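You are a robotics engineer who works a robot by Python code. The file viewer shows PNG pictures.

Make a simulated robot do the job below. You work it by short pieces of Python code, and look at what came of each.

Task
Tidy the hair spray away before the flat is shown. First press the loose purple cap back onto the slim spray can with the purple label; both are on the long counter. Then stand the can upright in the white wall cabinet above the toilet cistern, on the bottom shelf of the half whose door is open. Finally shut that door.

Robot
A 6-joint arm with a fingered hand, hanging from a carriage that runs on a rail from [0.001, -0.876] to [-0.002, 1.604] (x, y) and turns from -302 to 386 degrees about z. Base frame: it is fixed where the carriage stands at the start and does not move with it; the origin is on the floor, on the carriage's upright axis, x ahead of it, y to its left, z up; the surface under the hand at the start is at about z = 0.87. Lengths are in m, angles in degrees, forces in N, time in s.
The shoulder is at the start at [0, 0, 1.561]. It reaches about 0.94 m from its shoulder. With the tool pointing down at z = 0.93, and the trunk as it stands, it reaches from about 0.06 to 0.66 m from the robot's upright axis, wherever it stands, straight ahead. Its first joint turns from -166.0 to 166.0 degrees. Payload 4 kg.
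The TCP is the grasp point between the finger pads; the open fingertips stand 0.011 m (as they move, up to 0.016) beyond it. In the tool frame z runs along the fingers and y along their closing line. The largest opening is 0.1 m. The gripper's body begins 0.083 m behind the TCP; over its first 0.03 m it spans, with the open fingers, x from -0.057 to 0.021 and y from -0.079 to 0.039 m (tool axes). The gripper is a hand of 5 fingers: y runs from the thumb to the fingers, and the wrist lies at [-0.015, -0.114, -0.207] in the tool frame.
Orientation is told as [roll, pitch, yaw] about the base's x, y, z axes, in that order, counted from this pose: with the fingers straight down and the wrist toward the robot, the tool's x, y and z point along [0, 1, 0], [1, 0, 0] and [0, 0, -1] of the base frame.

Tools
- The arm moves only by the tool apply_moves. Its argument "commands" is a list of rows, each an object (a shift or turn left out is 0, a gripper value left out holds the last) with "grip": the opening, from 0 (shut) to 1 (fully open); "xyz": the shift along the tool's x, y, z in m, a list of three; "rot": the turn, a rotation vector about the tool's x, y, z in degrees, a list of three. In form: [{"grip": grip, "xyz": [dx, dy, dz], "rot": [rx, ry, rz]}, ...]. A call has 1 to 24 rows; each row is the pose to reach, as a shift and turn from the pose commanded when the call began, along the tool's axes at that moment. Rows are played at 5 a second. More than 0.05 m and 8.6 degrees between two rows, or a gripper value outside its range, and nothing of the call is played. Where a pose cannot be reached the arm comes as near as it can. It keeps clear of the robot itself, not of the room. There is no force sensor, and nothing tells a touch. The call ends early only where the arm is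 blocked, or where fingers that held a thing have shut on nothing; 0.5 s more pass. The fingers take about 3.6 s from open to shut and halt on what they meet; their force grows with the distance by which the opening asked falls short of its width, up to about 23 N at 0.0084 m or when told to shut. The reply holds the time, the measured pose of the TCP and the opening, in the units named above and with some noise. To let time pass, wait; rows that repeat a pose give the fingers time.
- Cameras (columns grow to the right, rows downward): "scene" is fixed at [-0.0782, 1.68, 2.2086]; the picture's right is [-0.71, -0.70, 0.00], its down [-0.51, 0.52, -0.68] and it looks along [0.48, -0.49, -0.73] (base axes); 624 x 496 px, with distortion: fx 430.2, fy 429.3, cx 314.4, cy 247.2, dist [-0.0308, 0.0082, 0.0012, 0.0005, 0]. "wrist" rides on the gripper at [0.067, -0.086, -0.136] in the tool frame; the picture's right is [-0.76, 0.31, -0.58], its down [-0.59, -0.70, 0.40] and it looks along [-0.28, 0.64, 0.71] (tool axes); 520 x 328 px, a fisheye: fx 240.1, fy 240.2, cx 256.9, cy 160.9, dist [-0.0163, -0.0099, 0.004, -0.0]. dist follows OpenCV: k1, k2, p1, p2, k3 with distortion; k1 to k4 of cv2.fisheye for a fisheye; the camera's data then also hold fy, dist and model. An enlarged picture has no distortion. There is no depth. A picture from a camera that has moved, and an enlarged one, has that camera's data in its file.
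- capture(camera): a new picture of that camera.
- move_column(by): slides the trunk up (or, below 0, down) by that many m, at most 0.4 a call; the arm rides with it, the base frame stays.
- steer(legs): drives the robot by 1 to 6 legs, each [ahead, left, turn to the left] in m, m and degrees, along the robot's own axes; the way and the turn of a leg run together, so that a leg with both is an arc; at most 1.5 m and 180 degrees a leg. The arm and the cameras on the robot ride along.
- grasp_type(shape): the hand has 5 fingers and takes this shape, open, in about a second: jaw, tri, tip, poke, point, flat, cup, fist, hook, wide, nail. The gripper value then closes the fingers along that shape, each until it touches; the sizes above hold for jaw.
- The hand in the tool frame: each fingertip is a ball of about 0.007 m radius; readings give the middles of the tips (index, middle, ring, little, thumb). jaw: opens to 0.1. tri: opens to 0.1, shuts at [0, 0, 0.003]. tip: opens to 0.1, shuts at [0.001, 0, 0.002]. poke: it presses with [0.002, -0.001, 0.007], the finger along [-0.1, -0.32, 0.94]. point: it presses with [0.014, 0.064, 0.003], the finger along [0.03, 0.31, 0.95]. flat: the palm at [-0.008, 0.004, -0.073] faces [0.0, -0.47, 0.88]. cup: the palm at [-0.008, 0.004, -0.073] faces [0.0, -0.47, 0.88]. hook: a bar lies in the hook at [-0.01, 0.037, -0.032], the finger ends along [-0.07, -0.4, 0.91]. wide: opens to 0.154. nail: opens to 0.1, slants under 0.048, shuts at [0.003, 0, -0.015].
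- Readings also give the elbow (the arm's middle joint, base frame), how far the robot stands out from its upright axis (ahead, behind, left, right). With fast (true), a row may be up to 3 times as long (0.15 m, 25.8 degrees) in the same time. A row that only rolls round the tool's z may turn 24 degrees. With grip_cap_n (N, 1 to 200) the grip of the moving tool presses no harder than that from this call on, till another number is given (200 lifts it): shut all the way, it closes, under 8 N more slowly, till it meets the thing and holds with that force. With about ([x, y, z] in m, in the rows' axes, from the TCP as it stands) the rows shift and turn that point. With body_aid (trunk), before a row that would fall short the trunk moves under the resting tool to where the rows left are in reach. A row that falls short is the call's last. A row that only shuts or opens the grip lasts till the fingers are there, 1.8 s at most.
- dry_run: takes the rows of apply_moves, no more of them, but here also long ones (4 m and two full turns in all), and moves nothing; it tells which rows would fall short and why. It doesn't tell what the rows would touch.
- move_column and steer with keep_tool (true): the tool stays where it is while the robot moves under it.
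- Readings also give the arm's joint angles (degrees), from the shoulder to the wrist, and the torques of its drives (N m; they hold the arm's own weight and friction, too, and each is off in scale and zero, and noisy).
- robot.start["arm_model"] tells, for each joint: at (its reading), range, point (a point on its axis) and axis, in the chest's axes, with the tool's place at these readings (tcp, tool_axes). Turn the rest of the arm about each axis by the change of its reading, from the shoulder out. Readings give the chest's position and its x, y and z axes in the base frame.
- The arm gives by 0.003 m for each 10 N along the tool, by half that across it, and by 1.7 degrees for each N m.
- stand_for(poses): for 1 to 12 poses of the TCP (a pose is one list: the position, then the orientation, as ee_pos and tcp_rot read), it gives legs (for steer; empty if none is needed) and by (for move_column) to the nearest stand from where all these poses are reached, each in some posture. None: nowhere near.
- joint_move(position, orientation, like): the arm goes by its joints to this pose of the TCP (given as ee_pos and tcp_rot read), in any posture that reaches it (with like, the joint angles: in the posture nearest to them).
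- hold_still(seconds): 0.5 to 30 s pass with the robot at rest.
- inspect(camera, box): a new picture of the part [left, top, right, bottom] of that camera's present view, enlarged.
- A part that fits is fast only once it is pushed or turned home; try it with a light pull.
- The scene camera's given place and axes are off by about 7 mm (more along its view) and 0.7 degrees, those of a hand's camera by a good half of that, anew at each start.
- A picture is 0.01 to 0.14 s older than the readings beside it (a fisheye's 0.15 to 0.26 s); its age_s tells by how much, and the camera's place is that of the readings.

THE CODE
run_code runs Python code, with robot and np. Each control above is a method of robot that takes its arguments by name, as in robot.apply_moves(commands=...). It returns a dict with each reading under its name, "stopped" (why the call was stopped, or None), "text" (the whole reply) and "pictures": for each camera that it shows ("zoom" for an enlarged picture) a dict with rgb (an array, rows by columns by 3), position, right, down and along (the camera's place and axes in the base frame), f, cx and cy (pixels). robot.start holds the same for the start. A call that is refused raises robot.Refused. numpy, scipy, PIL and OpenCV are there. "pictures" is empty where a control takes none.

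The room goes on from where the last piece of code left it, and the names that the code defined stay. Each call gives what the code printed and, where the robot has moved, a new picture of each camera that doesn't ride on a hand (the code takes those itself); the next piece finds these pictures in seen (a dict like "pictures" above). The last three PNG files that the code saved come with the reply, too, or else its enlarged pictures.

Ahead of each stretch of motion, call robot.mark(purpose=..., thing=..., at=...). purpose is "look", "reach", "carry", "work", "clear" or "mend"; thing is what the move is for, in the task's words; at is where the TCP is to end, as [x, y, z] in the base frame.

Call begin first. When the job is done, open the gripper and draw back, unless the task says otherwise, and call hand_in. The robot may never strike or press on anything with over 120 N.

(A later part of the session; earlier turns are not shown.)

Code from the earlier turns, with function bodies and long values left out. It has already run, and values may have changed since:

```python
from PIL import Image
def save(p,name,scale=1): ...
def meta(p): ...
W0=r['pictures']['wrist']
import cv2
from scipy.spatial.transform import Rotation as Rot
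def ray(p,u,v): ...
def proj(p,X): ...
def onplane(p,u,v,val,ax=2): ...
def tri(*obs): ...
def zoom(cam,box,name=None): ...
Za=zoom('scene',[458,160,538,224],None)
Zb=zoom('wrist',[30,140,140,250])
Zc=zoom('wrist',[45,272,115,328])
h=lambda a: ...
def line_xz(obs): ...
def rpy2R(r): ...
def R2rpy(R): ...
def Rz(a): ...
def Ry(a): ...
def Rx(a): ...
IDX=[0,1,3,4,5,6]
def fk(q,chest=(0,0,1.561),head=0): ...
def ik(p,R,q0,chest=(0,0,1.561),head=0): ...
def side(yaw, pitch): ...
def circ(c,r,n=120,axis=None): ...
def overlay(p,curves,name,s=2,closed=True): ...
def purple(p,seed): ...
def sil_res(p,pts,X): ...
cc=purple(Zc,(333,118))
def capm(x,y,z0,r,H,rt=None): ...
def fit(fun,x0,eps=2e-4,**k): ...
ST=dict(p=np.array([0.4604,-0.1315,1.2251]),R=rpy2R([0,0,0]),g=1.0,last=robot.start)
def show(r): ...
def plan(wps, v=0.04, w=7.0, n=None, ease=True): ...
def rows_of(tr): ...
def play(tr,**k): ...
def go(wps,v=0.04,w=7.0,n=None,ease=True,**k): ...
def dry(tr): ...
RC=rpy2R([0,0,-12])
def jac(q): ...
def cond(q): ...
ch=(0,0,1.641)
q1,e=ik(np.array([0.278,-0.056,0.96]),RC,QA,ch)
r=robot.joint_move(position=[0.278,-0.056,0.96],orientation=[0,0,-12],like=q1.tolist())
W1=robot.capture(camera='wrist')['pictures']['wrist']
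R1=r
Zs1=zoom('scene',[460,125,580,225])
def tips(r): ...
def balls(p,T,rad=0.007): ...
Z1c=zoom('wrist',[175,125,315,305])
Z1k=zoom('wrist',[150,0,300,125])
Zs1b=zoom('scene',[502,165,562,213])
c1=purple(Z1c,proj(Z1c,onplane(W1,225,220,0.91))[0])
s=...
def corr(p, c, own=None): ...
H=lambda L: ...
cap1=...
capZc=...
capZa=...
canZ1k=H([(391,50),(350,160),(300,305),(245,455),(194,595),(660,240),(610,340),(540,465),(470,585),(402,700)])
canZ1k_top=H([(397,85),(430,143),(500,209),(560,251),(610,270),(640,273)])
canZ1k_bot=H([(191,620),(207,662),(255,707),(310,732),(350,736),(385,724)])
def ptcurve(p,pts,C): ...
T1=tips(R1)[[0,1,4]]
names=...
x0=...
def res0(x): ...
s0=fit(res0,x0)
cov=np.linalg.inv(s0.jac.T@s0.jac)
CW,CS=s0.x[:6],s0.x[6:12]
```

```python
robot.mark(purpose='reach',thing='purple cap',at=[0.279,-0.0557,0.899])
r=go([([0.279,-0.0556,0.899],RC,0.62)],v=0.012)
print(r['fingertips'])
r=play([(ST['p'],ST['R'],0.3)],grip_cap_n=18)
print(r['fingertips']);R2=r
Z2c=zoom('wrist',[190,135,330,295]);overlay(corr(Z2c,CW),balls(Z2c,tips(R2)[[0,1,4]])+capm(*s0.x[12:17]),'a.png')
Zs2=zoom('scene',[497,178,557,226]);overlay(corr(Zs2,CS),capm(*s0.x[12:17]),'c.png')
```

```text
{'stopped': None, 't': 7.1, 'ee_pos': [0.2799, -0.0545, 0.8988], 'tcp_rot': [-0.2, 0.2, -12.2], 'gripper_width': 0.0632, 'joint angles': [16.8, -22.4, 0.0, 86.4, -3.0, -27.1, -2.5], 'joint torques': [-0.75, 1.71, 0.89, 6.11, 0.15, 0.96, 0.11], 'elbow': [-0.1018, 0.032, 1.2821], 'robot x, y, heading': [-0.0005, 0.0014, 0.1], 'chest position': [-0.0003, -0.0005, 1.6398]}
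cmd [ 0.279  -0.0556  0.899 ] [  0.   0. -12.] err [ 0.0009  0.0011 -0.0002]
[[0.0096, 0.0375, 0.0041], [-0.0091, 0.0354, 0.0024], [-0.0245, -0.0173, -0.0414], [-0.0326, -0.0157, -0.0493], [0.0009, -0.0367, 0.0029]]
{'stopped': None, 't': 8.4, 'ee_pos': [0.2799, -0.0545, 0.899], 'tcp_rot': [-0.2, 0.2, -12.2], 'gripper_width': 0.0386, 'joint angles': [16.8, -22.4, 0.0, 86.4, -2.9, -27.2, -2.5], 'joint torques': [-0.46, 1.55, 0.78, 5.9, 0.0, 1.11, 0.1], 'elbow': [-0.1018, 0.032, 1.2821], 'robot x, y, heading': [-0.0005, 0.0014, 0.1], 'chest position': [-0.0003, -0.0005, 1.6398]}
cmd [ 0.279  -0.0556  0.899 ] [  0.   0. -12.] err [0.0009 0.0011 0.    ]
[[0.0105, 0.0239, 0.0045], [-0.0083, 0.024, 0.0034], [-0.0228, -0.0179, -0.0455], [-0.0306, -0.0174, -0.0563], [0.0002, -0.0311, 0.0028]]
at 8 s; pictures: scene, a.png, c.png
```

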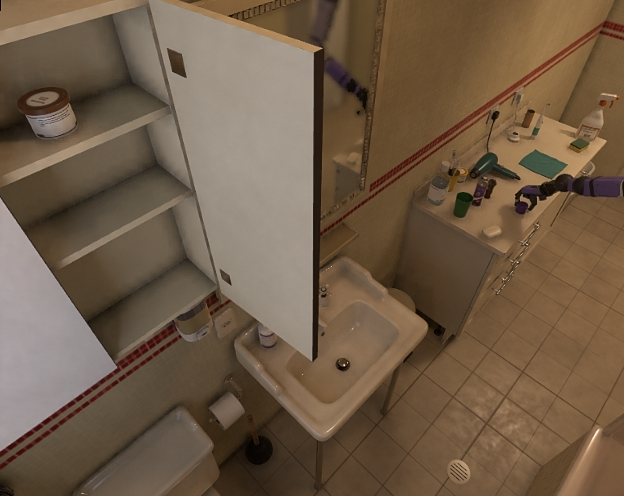

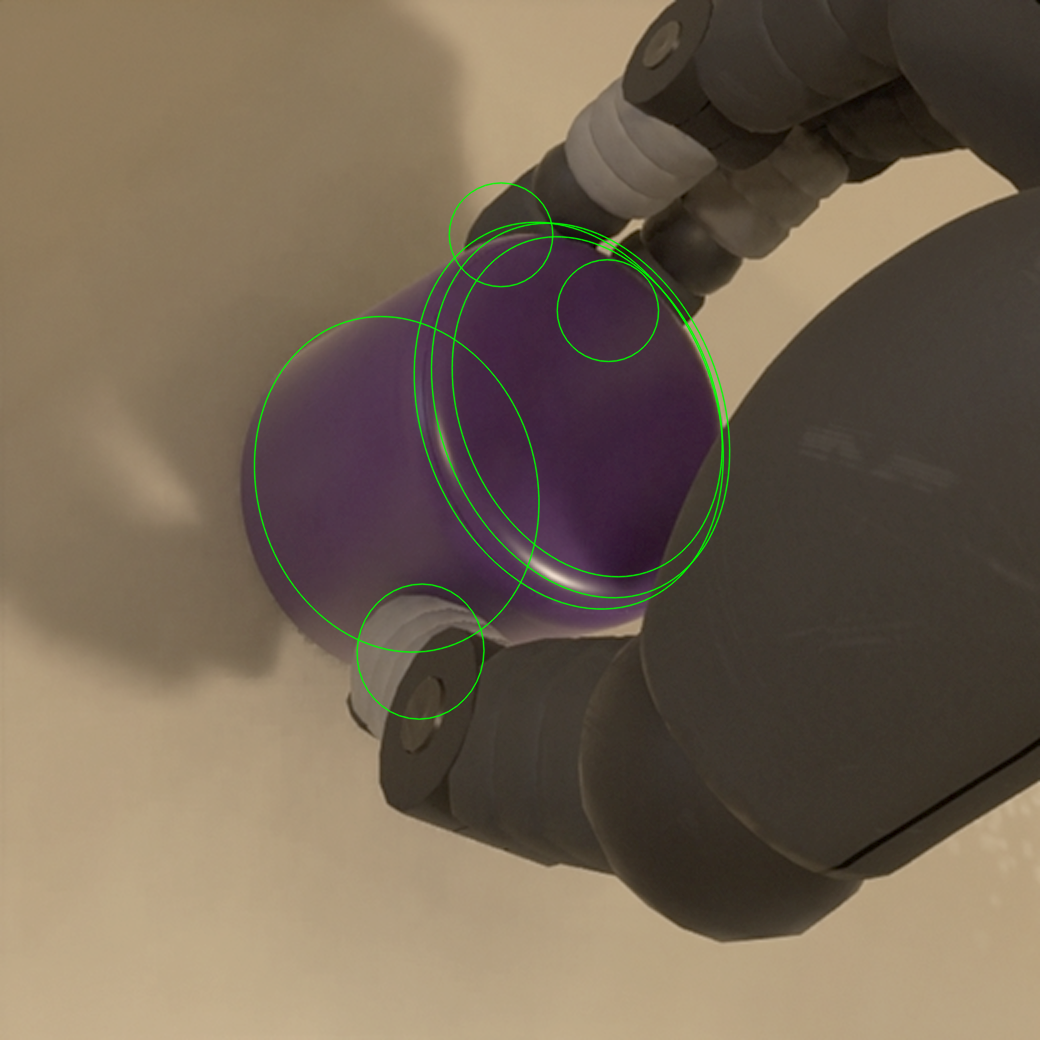

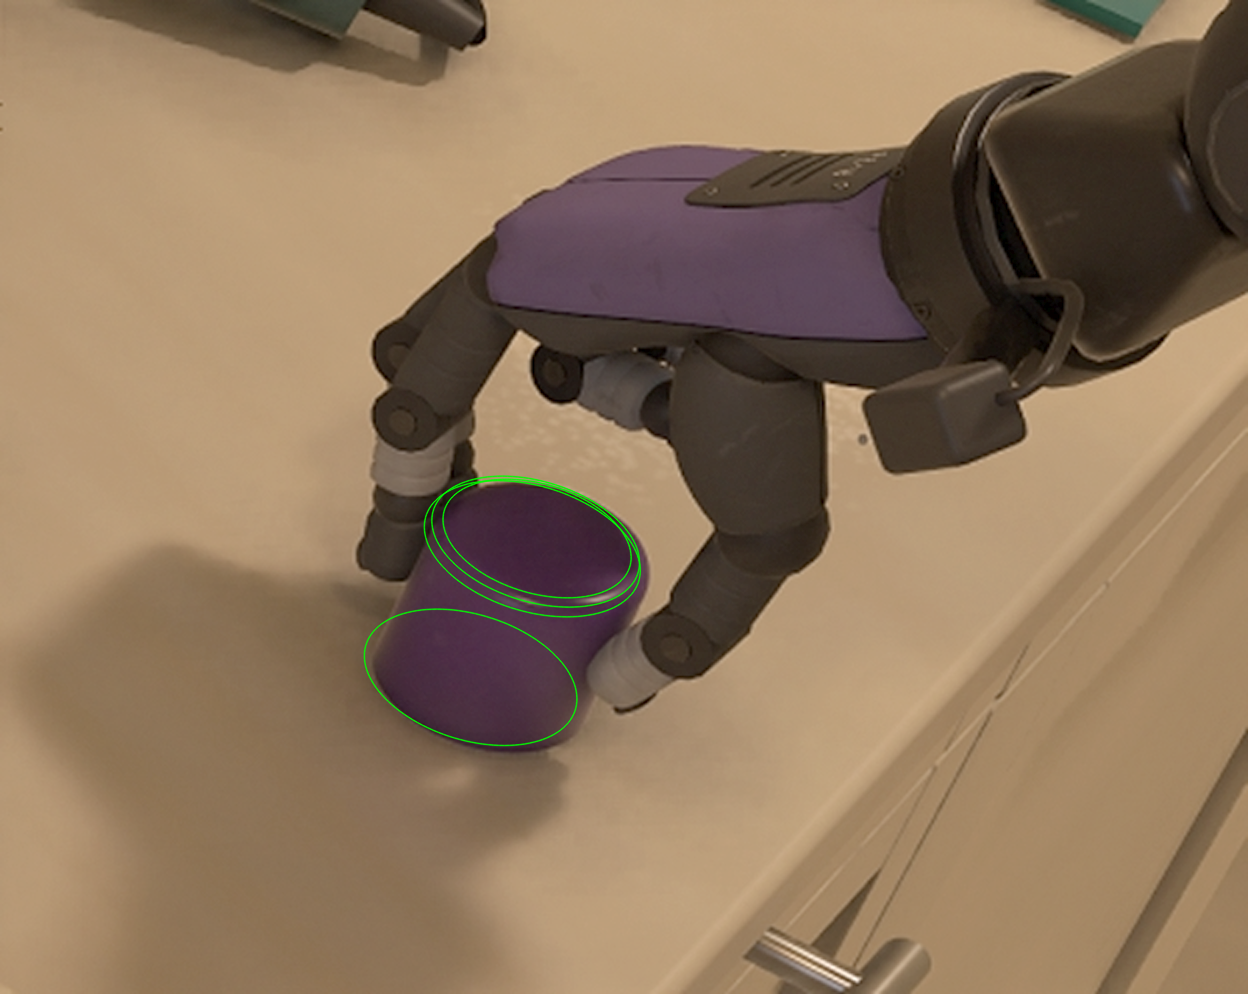

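```python
off=np.array([0.001,-0.0025,0])
tgt=np.array([0.4524,0.0471,1.068])-RC@off
robot.mark(purpose='carry',thing='purple cap',at=tgt.tolist())
tr=plan([([0.281,-0.055,0.95],None,None),([0.35,-0.012,1.055],None,None),(tgt,None,None)],v=0.03)
q=np.array(R2['joint angles'])
for p,R,g in tr:
    q,e=ik(p,R,q,ch);print(p,round(e,4),round(cond(q),3))
r=play(tr);R3=r;print(r['fingertips'])
Z3c=zoom('wrist',[150,135,330,315]);
def canm(x,y,r=0.0232): return [circ([x,y,0.8747],r),circ([x,y,0.9887],r),circ([x,y,1.0227],0.0078)]
pc=np.array(r['ee_pos'])+rpy2R(r['tcp_rot'])@(off+[0,0,0.029])
overlay(corr(Z3c,CW),capm(*pc,0.0231,0.0419)+canm(0.4524,0.0471),'a.png')
Zs3=zoom('scene',[452,155,522,211]);overlay(corr(Zs3,CS),capm(*pc,0.0231,0.0419)+canm(0.4524,0.0471),'c.png')
```

```text
[ 0.2791 -0.0556  0.9087] 0.0 -0.043
[ 0.2797 -0.0554  0.9276] 0.0 -0.042
[ 0.2814 -0.0548  0.9538] 0.0 -0.04
[ 0.2884 -0.0506  0.9807] 0.0 -0.039
[ 0.3017 -0.0422  1.0079] 0.0 -0.038
[ 0.319  -0.0312  1.0319] 0.0 -0.036
[ 0.3379 -0.0193  1.0491] 0.0 -0.035
[ 0.3565 -0.0082  1.0568] 0.0 -0.035
[0.3773 0.0036 1.0613] 0.0 -0.036
[0.4008 0.0167 1.0649] 0.0 -0.037
[0.4268 0.0307 1.0672] 0.0 -0.039
[0.4452 0.0405 1.0679] 0.0 -0.042
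[0.4546 0.0456 1.068 ] 0.0 -0.043
{'stopped': None, 't': 11.5, 'ee_pos': [0.4551, 0.0456, 1.0688], 'tcp_rot': [-0.2, 0.3, -12.2], 'gripper_width': 0.0384, 'joint angles': [-17.1, -1.6, 0.0, 99.7, 36.4, -60.0, -8.5], 'joint torques': [-0.07, 10.52, 0.51, 6.9, -0.21, 1.22, 0.13], 'elbow': [0.0231, 0.0083, 1.2704], 'robot x, y, heading': [-0.0005, 0.0014, 0.1], 'chest position': [-0.0003, -0.0005, 1.6398]}
cmd [0.4546 0.0456 1.068 ] [  0.   0. -12.] err [ 0.0005 -0.      0.0008]
[[0.0097, 0.0237, 0.0037], [-0.0092, 0.0246, 0.0036], [-0.0232, -0.0187, -0.0548], [-0.0327, -0.0165, -0.0634], [0.0009, -0.0314, 0.0035]]
at 12 s; pictures: scene, a.png, c.png
```

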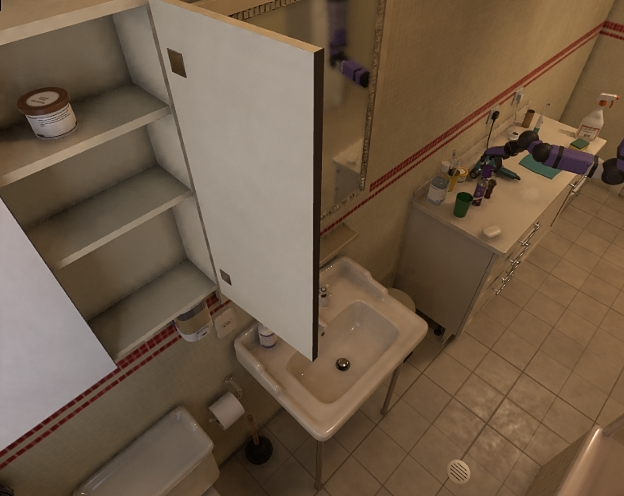

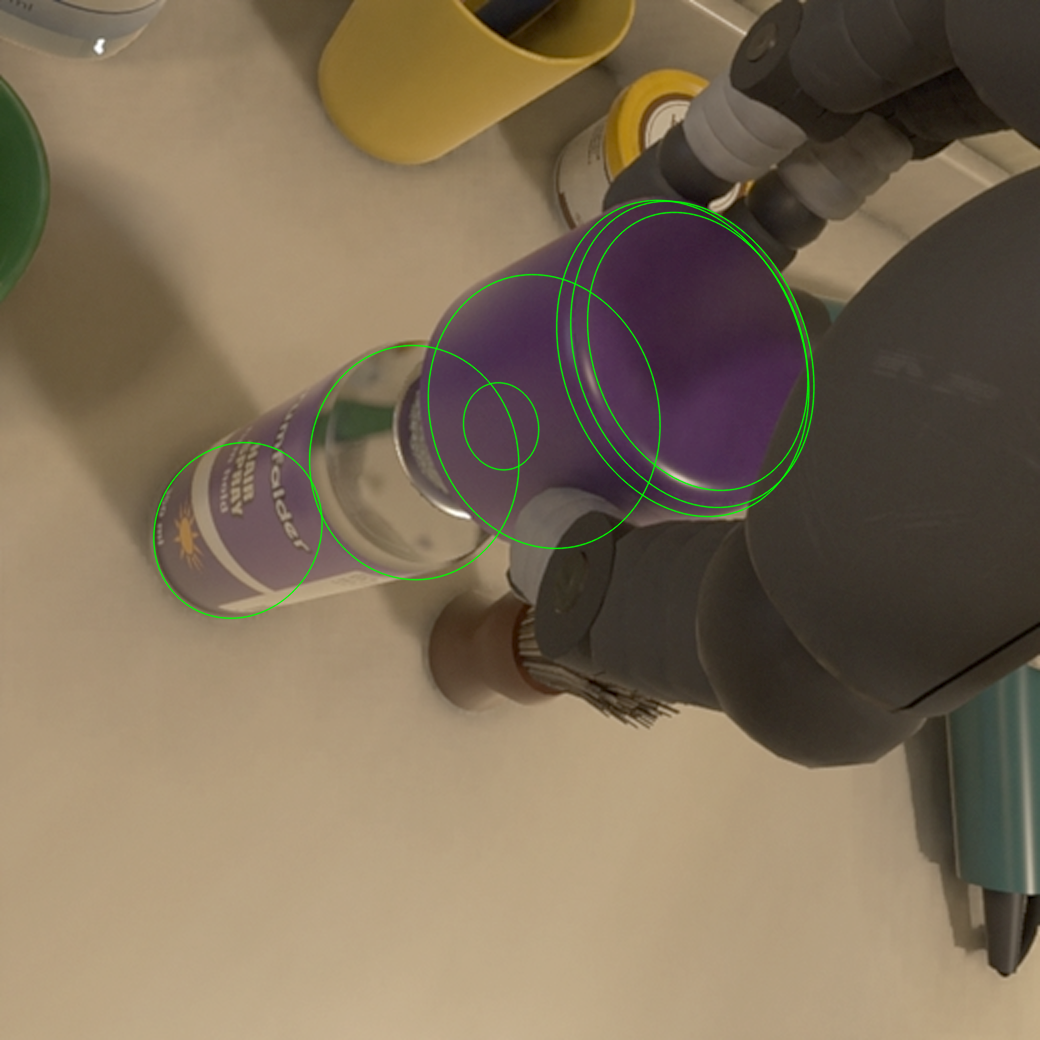

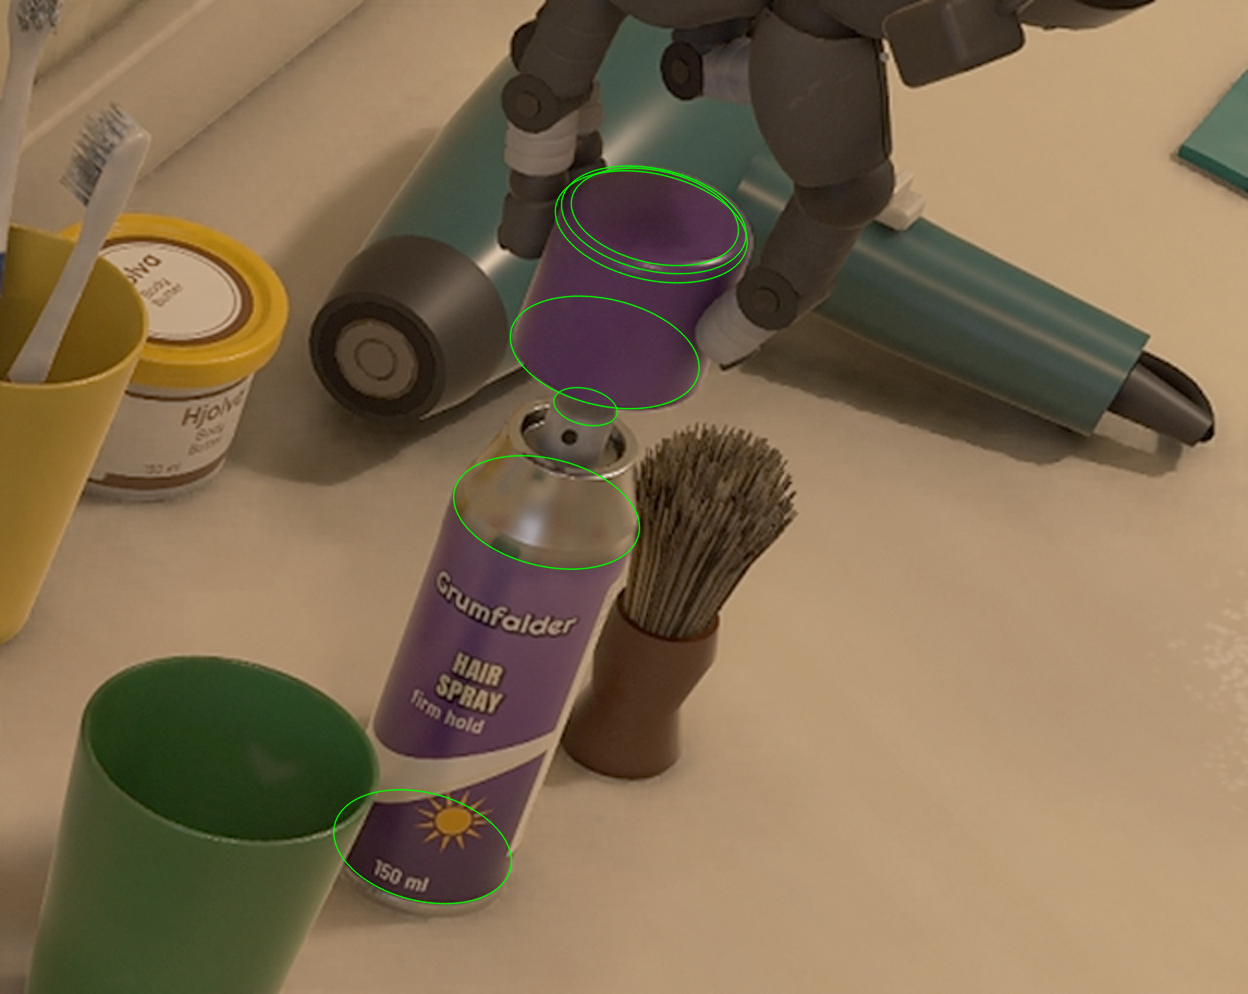

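```python
from scipy.ndimage import map_coordinates,gaussian_filter
def edges(p,X,rng=4,step=5,thr=3,hull=True):
    uv=proj(p,X).astype(np.float32)
    poly=cv2.convexHull(uv)[:,0] if hull else uv
    poly=np.vstack([poly,poly[:1]]);s=np.r_[0,np.cumsum(np.linalg.norm(np.diff(poly,axis=0),axis=1))]
    t=np.arange(0,s[-1],step);f=lambda t:np.c_[np.interp(t%s[-1],s,poly[:,0]),np.interp(t%s[-1],s,poly[:,1])]
    P=f(t);T=f(t+2)-f(t-2);N=np.c_[T[:,1],-T[:,0]];N/=np.linalg.norm(N,axis=1)[:,None]
    im=gaussian_filter(np.asarray(p['rgb']).astype(float),(0.7,0.7,0));d=np.arange(-rng,rng+.01,0.25);out=[]
    for a,n in zip(P,N):
        L=a+np.outer(d,n);v=np.array([map_coordinates(im[...,c],[L[:,1],L[:,0]],order=1) for c in range(3)]).T
        g=gaussian_filter(np.linalg.norm(np.gradient(v,0.25,axis=0),axis=1),2);k=g.argmax()
        if g[k]>thr and 1<k<len(d)-2: out.append(L[k])
    return np.array(out)
def capt(v,r=0.0231,Hh=0.0419):
    ax=np.array([v[3],v[4],1.]);ax/=np.linalg.norm(ax);c=np.array(v[:3])
    return [circ(c,r,axis=ax),circ(c+ax*(Hh-.003),r,axis=ax),circ(c+ax*(Hh-.0009),r-.0009,axis=ax),circ(c+ax*Hh,r-.003,axis=ax)]
def dots(p,pts,name,s=2):
    im=cv2.resize(np.asarray(p['rgb']).astype(np.uint8),None,fx=s,fy=s,interpolation=cv2.INTER_CUBIC)
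    im=np.ascontiguousarray((255*(im/255.)**0.7).astype(np.uint8))
    for u,v in pts: cv2.circle(im,(int(round((u+.5)*s-.5)),int(round((v+.5)*s-.5))),1,(0,255,0),-1)
    Image.fromarray(im).save(name)
def outside(P,boxes):
    m=np.ones(len(P),bool)
    for l,t,r_,b in boxes: m&=~((P[:,0]*2>l)&(P[:,0]*2<r_)&(P[:,1]*2>t)&(P[:,1]*2<b))
    return P[m]
pw,ps=corr(Z3c,CW),corr(Zs3,CS)
v=np.r_[pc+[-0.001,0.001,0],0,0]
ew=outside(edges(pw,np.vstack(capt(v))),[(500,480,660,600),(745,360,900,600)]);es=outside(edges(ps,np.vstack(capt(v))),[(695,265,780,365),(545,385,625,425)])
sc=fit(lambda v:np.r_[sil_res(pw,ew,np.vstack(capt(v))),sil_res(ps,es,np.vstack(capt(v)))]*2,v,eps=[2e-4]*3+[5e-3]*2)
print('cap',sc.x,np.sqrt(np.diag(np.linalg.inv(sc.jac.T@sc.jac))),np.std(sc.fun))
body=lambda v:np.vstack([circ([v[0],v[1],0.874],v[2]),circ([v[0],v[1],0.993],v[2])])
kw=outside(edges(pw,body([0.4524,0.0471,0.0232])),[(415,0,1000,1000),(0,0,215,1000)]);ks=outside(edges(ps,body([0.4524,0.0471,0.0232])),[(0,0,1300,490),(0,860,1300,1000),(0,720,400,1000)])
lt=outside(edges(pw,circ([0.4524,0.0471,0.9887],0.0232)),[(350,0,1000,1000)]);ls=outside(edges(ps,circ([0.4524,0.0471,0.9887],0.0232)),[(0,0,1300,525)])
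sk=fit(lambda v:np.r_[sil_res(pw,kw,body(v)),sil_res(ps,ks,body(v)),ptcurve(pw,lt,circ([v[0],v[1],v[3]],v[2])),ptcurve(ps,ls,circ([v[0],v[1],v[3]],v[2]))]*2,[0.4524,0.0471,0.0232,0.9887])
print('can',sk.x,np.std(sk.fun))
dots(pw,np.vstack([ew,kw,lt]),'a.png');dots(ps,np.vstack([es,ks,ls]),'c.png')
```

```text
cap [ 0.4515  0.0495  1.0419 -0.0157 -0.0061] [0.0001 0.0001 0.0001 0.0061 0.0065] 2.0171687185209572
can [0.4525 0.0477 0.0228 0.9889] 2.6135190390450873
at 12 s; pictures: a.png, c.png
```

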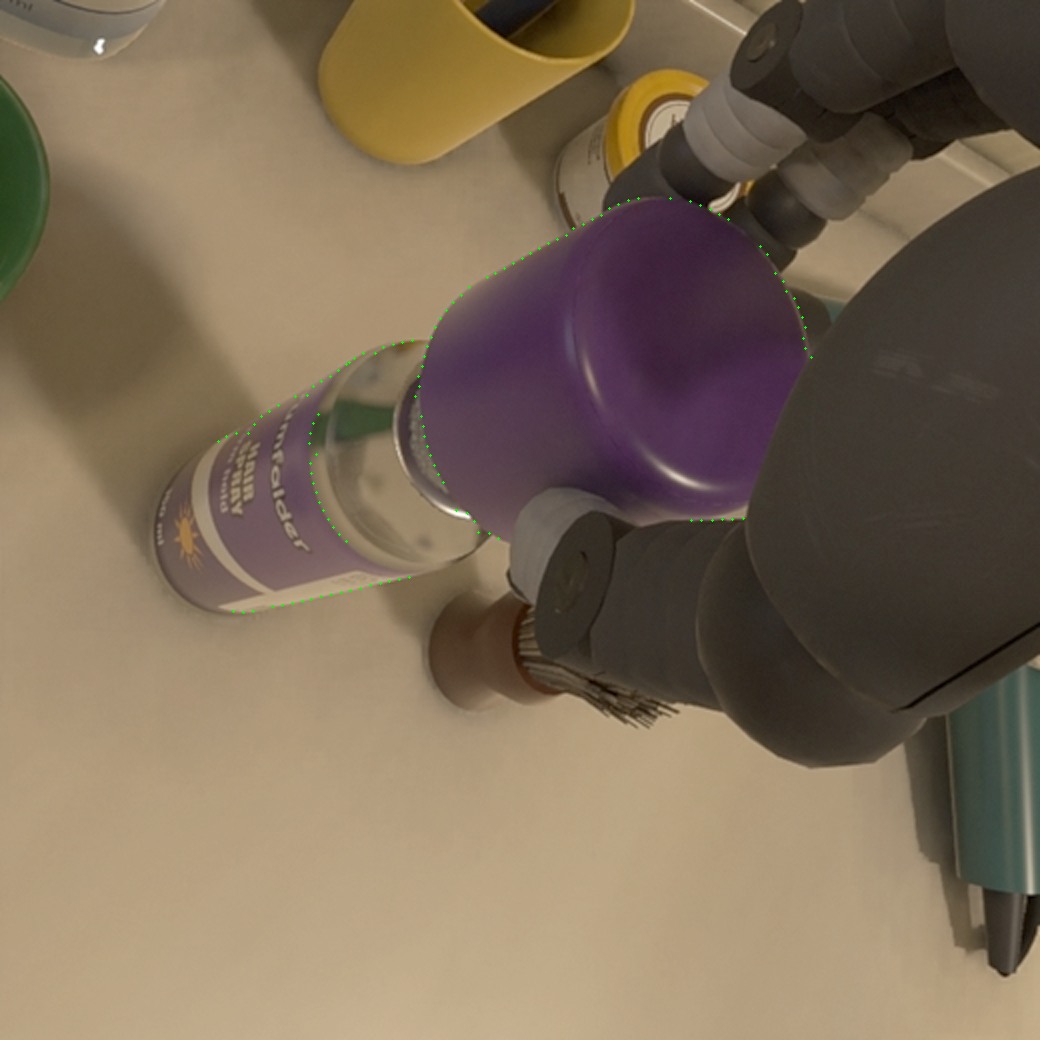

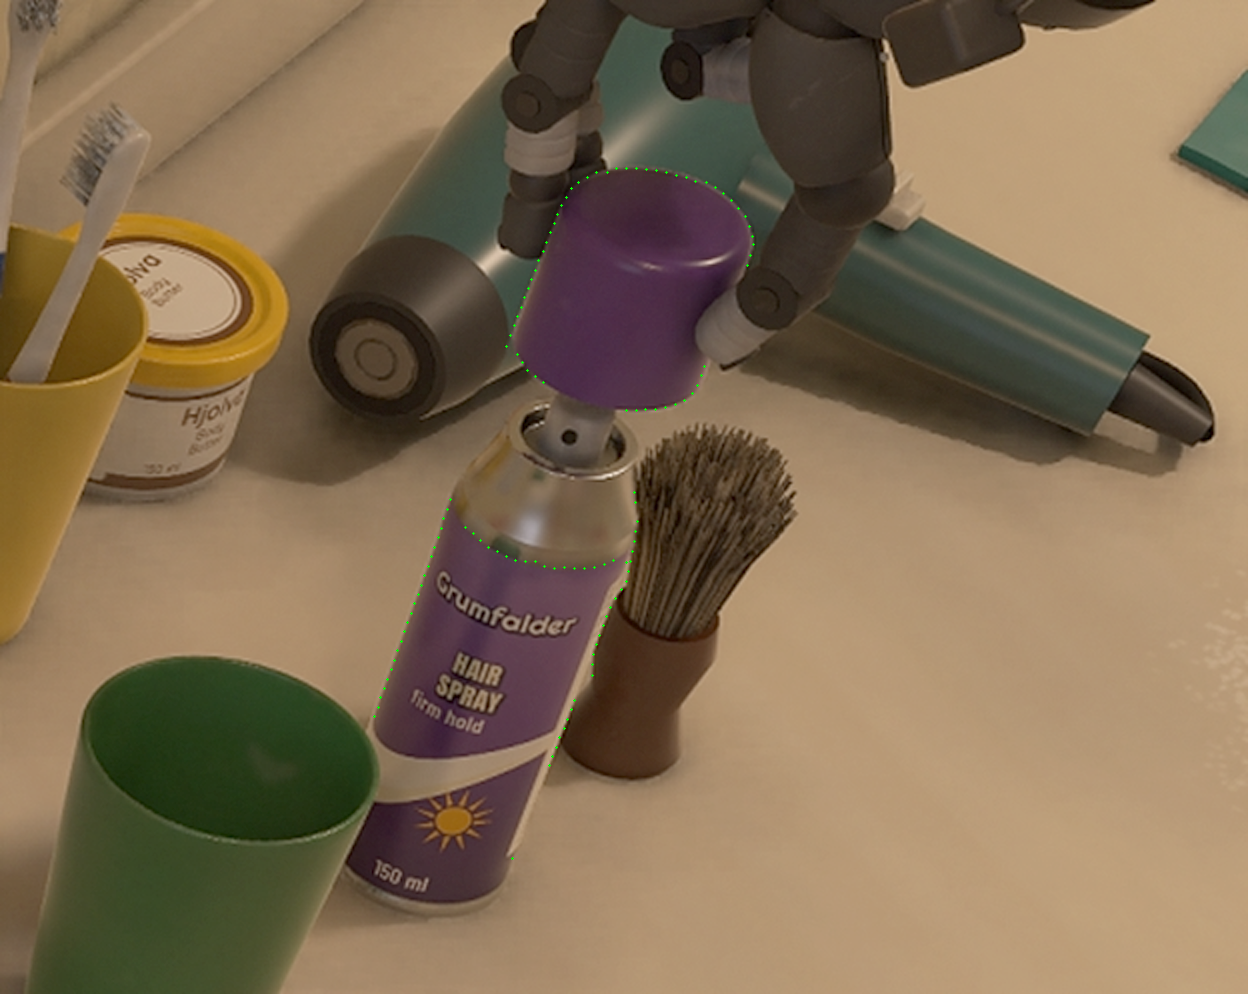

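```python
tgt=ST['p']+[0.0009,-0.0012,0];tgt[2]=1.028
robot.mark(purpose='carry',thing='purple cap',at=tgt.tolist())
r=go([(tgt,None,None)],v=0.01);R4=r;print(r['fingertips'])
def look_cap(r,tag=None):
    pw=corr(zoom('wrist',[150,135,330,315]),CW);ps=corr(zoom('scene',[452,155,522,211]),CS)
    pc=np.array(r['ee_pos'])+(sc.x[:3]-np.array(R3['ee_pos']));v=np.r_[pc,0,0]
    th=(proj(ps,tips(r)[4])[0]+.5)*2
    ew=outside(edges(pw,np.vstack(capt(v))),[(500,480,660,600),(745,360,900,600)]);es=outside(edges(ps,np.vstack(capt(v))),[(th[0]-35,th[1]-70,th[0]+50,th[1]+35)])
    s=fit(lambda v:np.r_[sil_res(pw,ew,np.vstack(capt(v))),sil_res(ps,es,np.vstack(capt(v)))]*2,v,eps=[2e-4]*3+[5e-3]*2)
    print('cap fit',s.x,'expected',pc)
    dots(pw,ew,'a.png');dots(ps,es,'c.png');return pw,ps
pw,ps=look_cap(r)
```

```text
{'stopped': None, 't': 13.4, 'ee_pos': [0.455, 0.0442, 1.0278], 'tcp_rot': [0.2, -0.2, -12.3], 'gripper_width': 0.0369, 'joint angles': [-14.9, -2.3, 0.0, 92.9, 27.3, -53.5, -0.3], 'joint torques': [-0.34, 10.37, 0.67, 6.78, 0.05, 1.26, 0.11], 'elbow': [0.0217, 0.0073, 1.2695], 'robot x, y, heading': [-0.0005, 0.0014, 0.1], 'chest position': [-0.0003, -0.0005, 1.6398]}
cmd [0.4555 0.0444 1.028 ] [  0.   0. -12.] err [-0.0005 -0.0002 -0.0002]
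[[0.0097, 0.0237, 0.0037], [-0.0092, 0.0246, 0.0036], [-0.0232, -0.0187, -0.0548], [-0.0327, -0.0165, -0.0634], [-0.001, -0.0313, 0.0031]]
cap fit [ 0.4511  0.048   1.0011  0.0103 -0.0263] expected [0.4514 0.0481 1.0009]
at 13 s; pictures: scene, a.png, c.png
```

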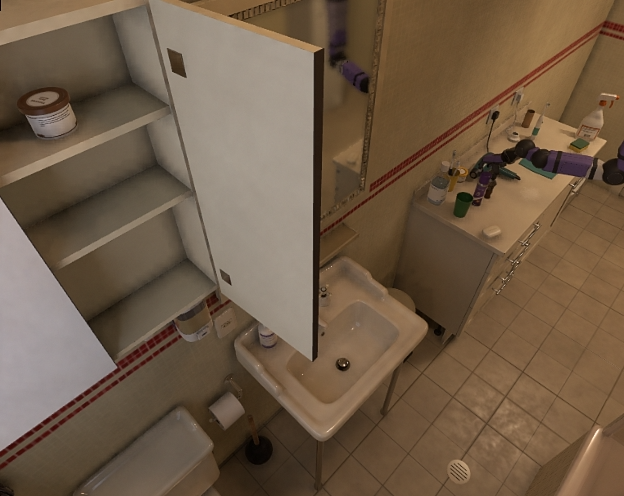

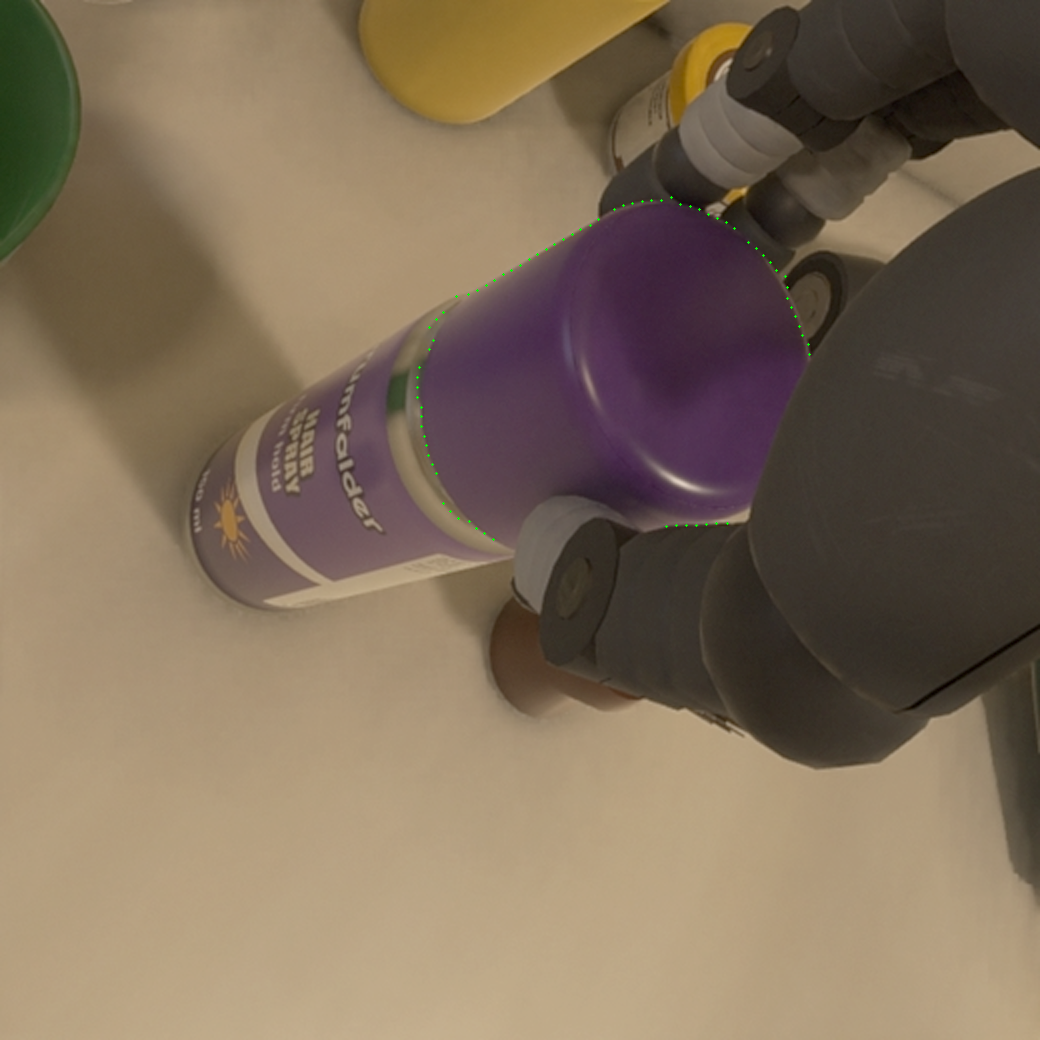

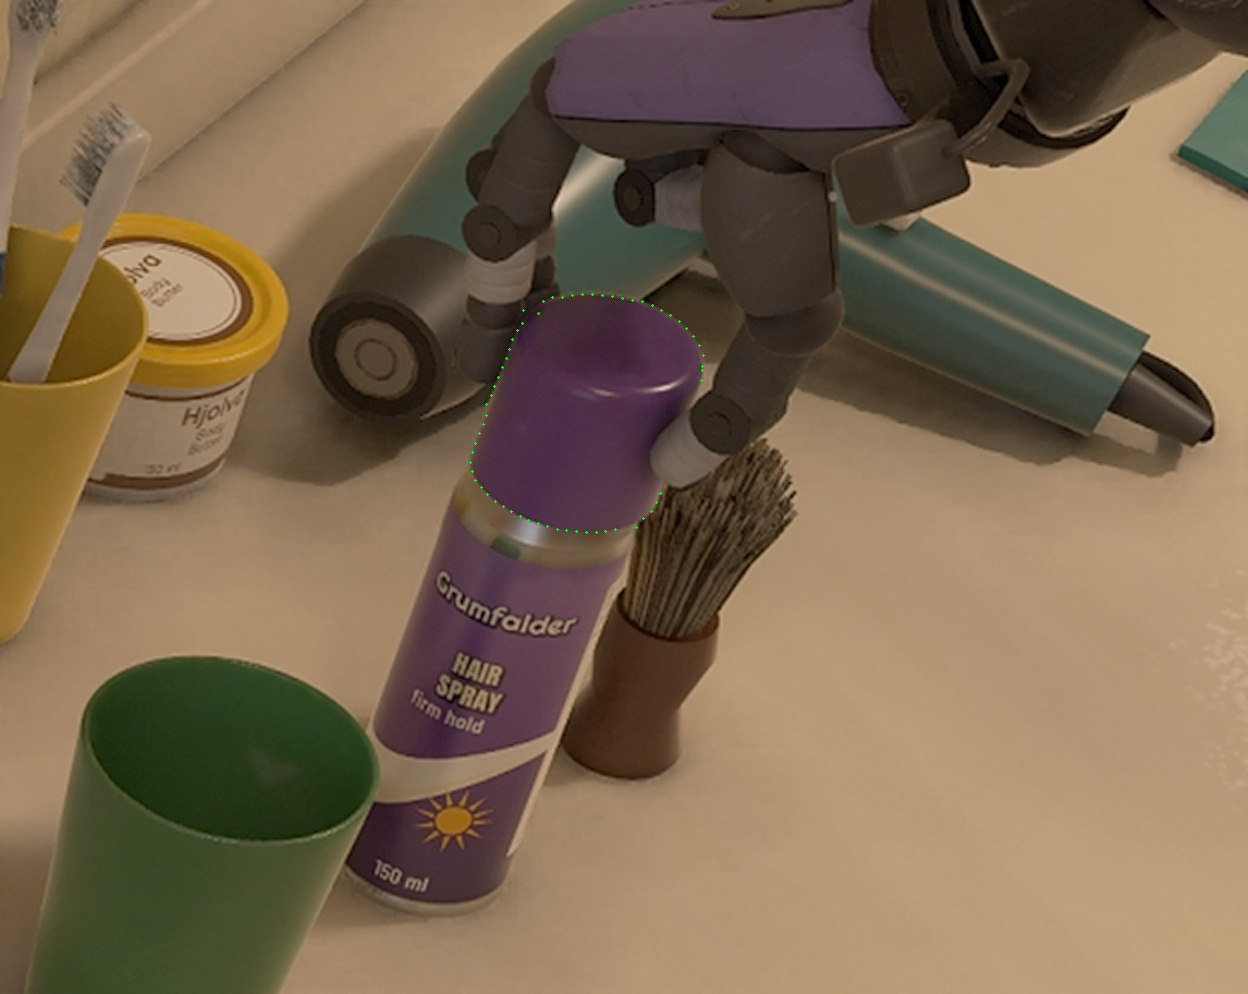

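```python
def force(r,ref):
    J=jac(np.array(r['joint angles']))[:3];dt=(np.array(r['joint torques'])-np.array(ref['joint torques']))[IDX]
    return -np.linalg.lstsq(J.T,dt,rcond=None)[0]
tgt=ST['p']+[0.001,0,-0.012]
robot.mark(purpose='work',thing='purple cap',at=tgt.tolist())
r=go([(ST['p']+[0.001,0,-0.003],None,None),(tgt,None,None)],n=6,ease=False,grip_cap_n=200);R5=r;print(r['fingertips'],'F',force(r,R4))
pw,ps=look_cap(r)
```

```text
{'stopped': None, 't': 15.0, 'ee_pos': [0.4578, 0.0457, 1.0211], 'tcp_rot': [0.3, -0.3, -12.3], 'gripper_width': 0.0368, 'joint angles': [-14.6, -2.0, 0.0, 91.3, 26.1, -52.1, 0.9], 'joint torques': [-0.18, 7.21, 0.75, 4.04, 0.15, 0.13, -0.01], 'elbow': [0.0234, 0.0034, 1.268], 'robot x, y, heading': [-0.0005, 0.0014, 0.1], 'chest position': [-0.0002, -0.0004, 1.6399]}
cmd [0.4565 0.0444 1.016 ] [  0.   0. -12.] err [0.0013 0.0013 0.0051]
[[0.0093, 0.023, 0.0036], [-0.01, 0.0231, 0.0025], [-0.0232, -0.0187, -0.0548], [-0.0327, -0.0165, -0.0634], [0.0012, -0.0319, 0.0028]] F [1.0833 0.3501 5.6395]
cap fit [ 0.4532  0.0497  0.9959 -0.0046  0.0114] expected [0.4542 0.0496 0.9942]
at 15 s; pictures: scene, a.png, c.png
```

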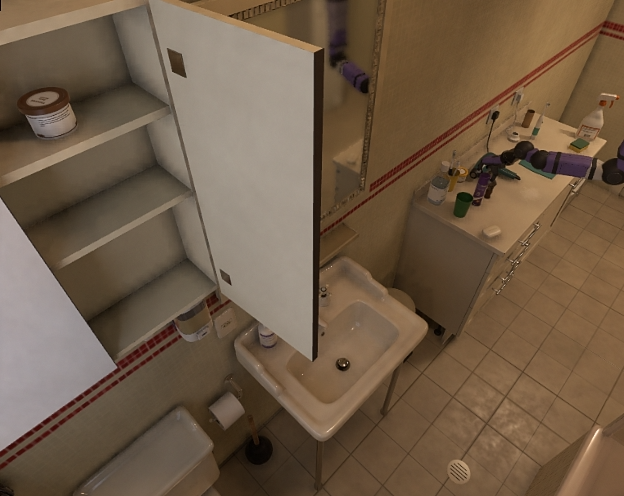

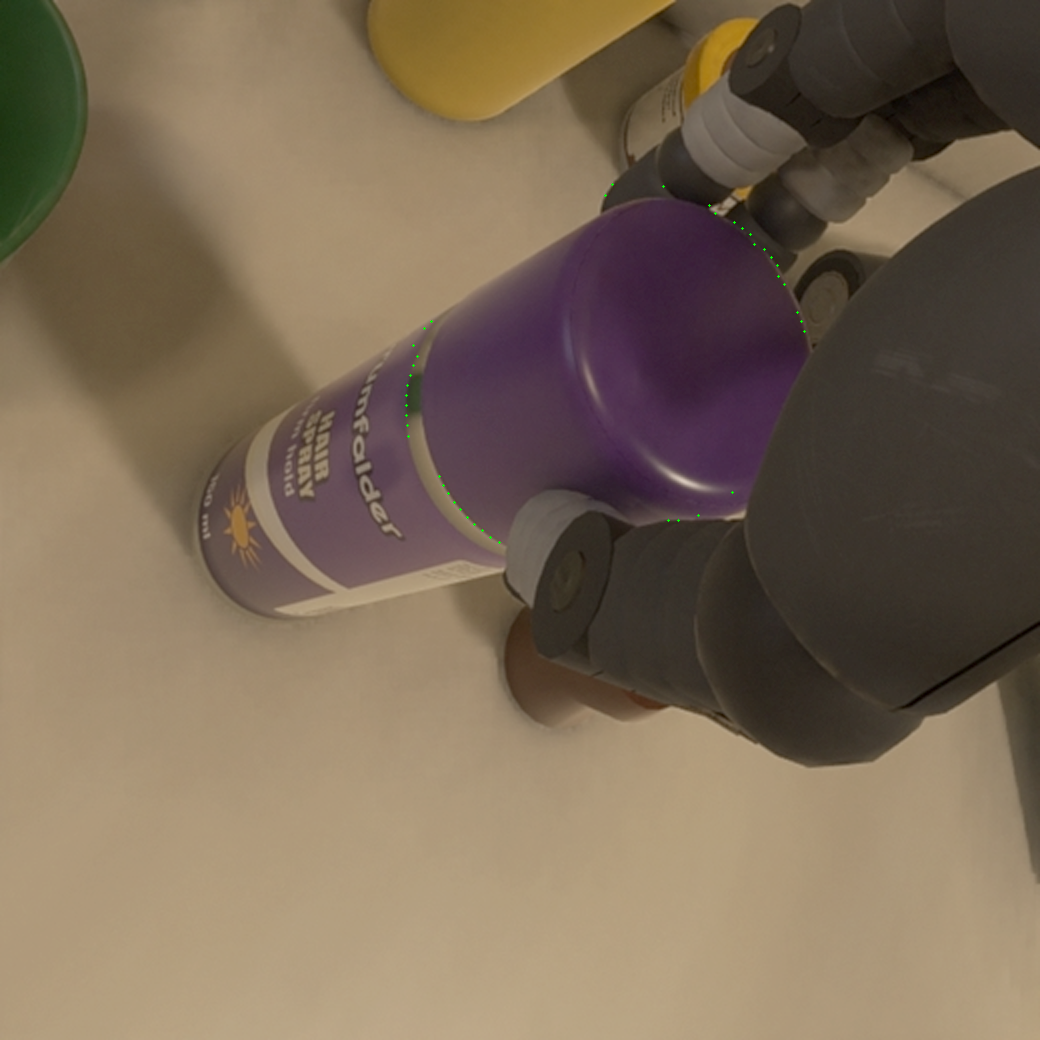

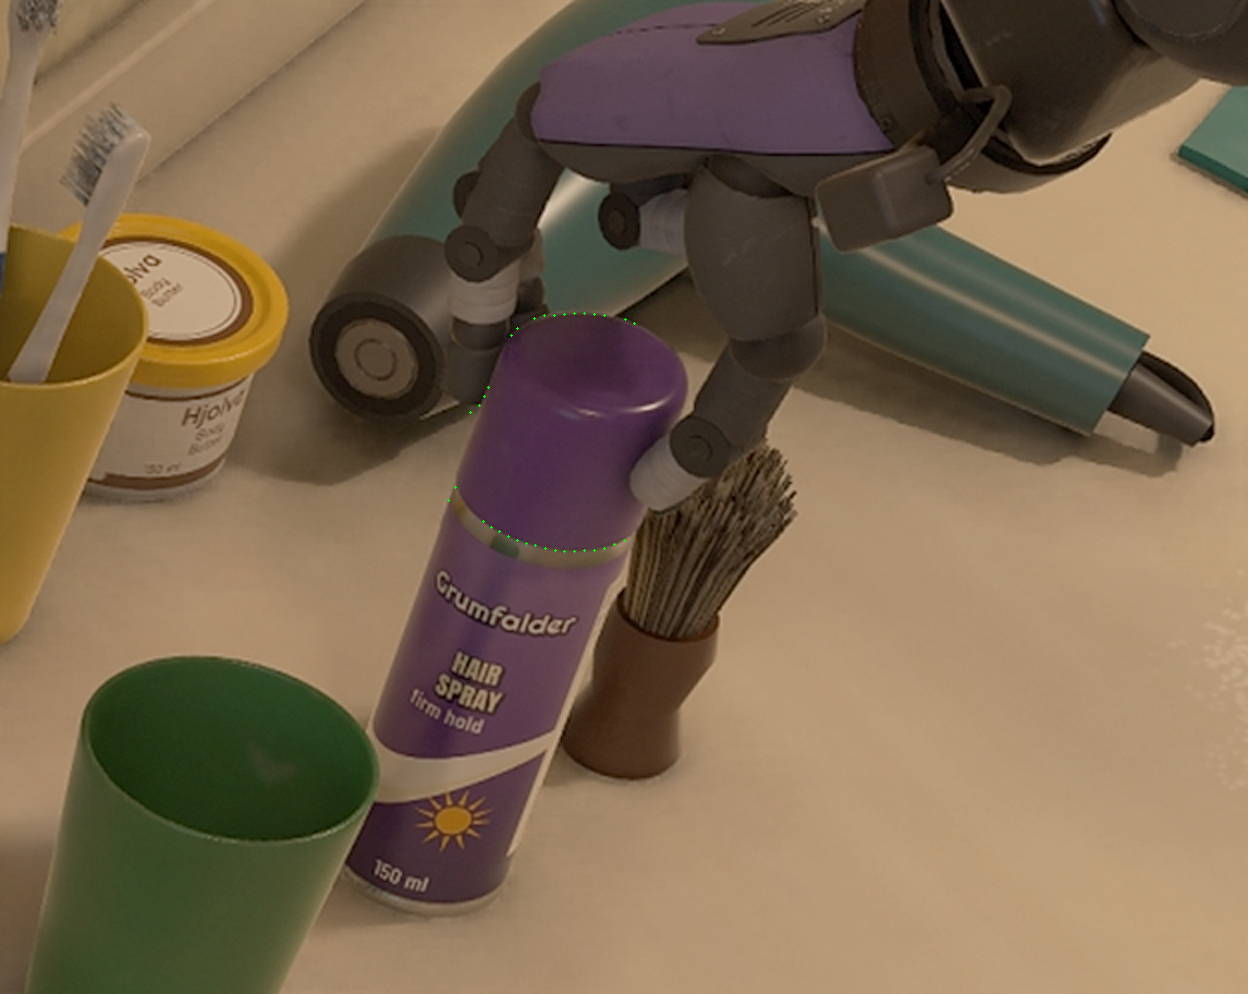

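```python
ps5=ps;pw5=pw
tgt=ST['p']+[-0.0005,-0.0003,-0.006]
robot.mark(purpose='work',thing='purple cap',at=tgt.tolist())
r=go([(tgt,None,0.2)],n=4,ease=False);R6=r;print(r['fingertips'],'F',force(r,R4))
pw6=corr(zoom('wrist',[150,135,330,315]),CW);ps6=corr(zoom('scene',[452,155,522,211]),CS)
dots(pw6,[],'a.png');dots(ps6,[],'c.png')
```

```text
{'stopped': None, 't': 16.1, 'ee_pos': [0.4586, 0.0446, 1.019], 'tcp_rot': [0.4, -0.2, -12.2], 'gripper_width': 0.0366, 'joint angles': [-14.4, -1.8, 0.0, 90.8, 25.5, -51.9, 1.3], 'joint torques': [0.38, 4.22, 0.64, 1.27, 0.07, -0.51, -0.13], 'elbow': [0.0218, 0.0072, 1.2692], 'robot x, y, heading': [-0.0005, 0.0014, 0.1], 'chest position': [-0.0001, -0.0004, 1.64]}
cmd [0.456  0.0441 1.01  ] [  0.   0. -12.] err [0.0026 0.0005 0.009 ]
[[0.0093, 0.023, 0.0036], [-0.01, 0.0231, 0.0025], [-0.0232, -0.0187, -0.0548], [-0.0327, -0.0165, -0.0634], [0.0012, -0.0319, 0.0028]] F [ 0.7689  1.3297 12.1888]
at 16 s; pictures: scene, a.png, c.png
```

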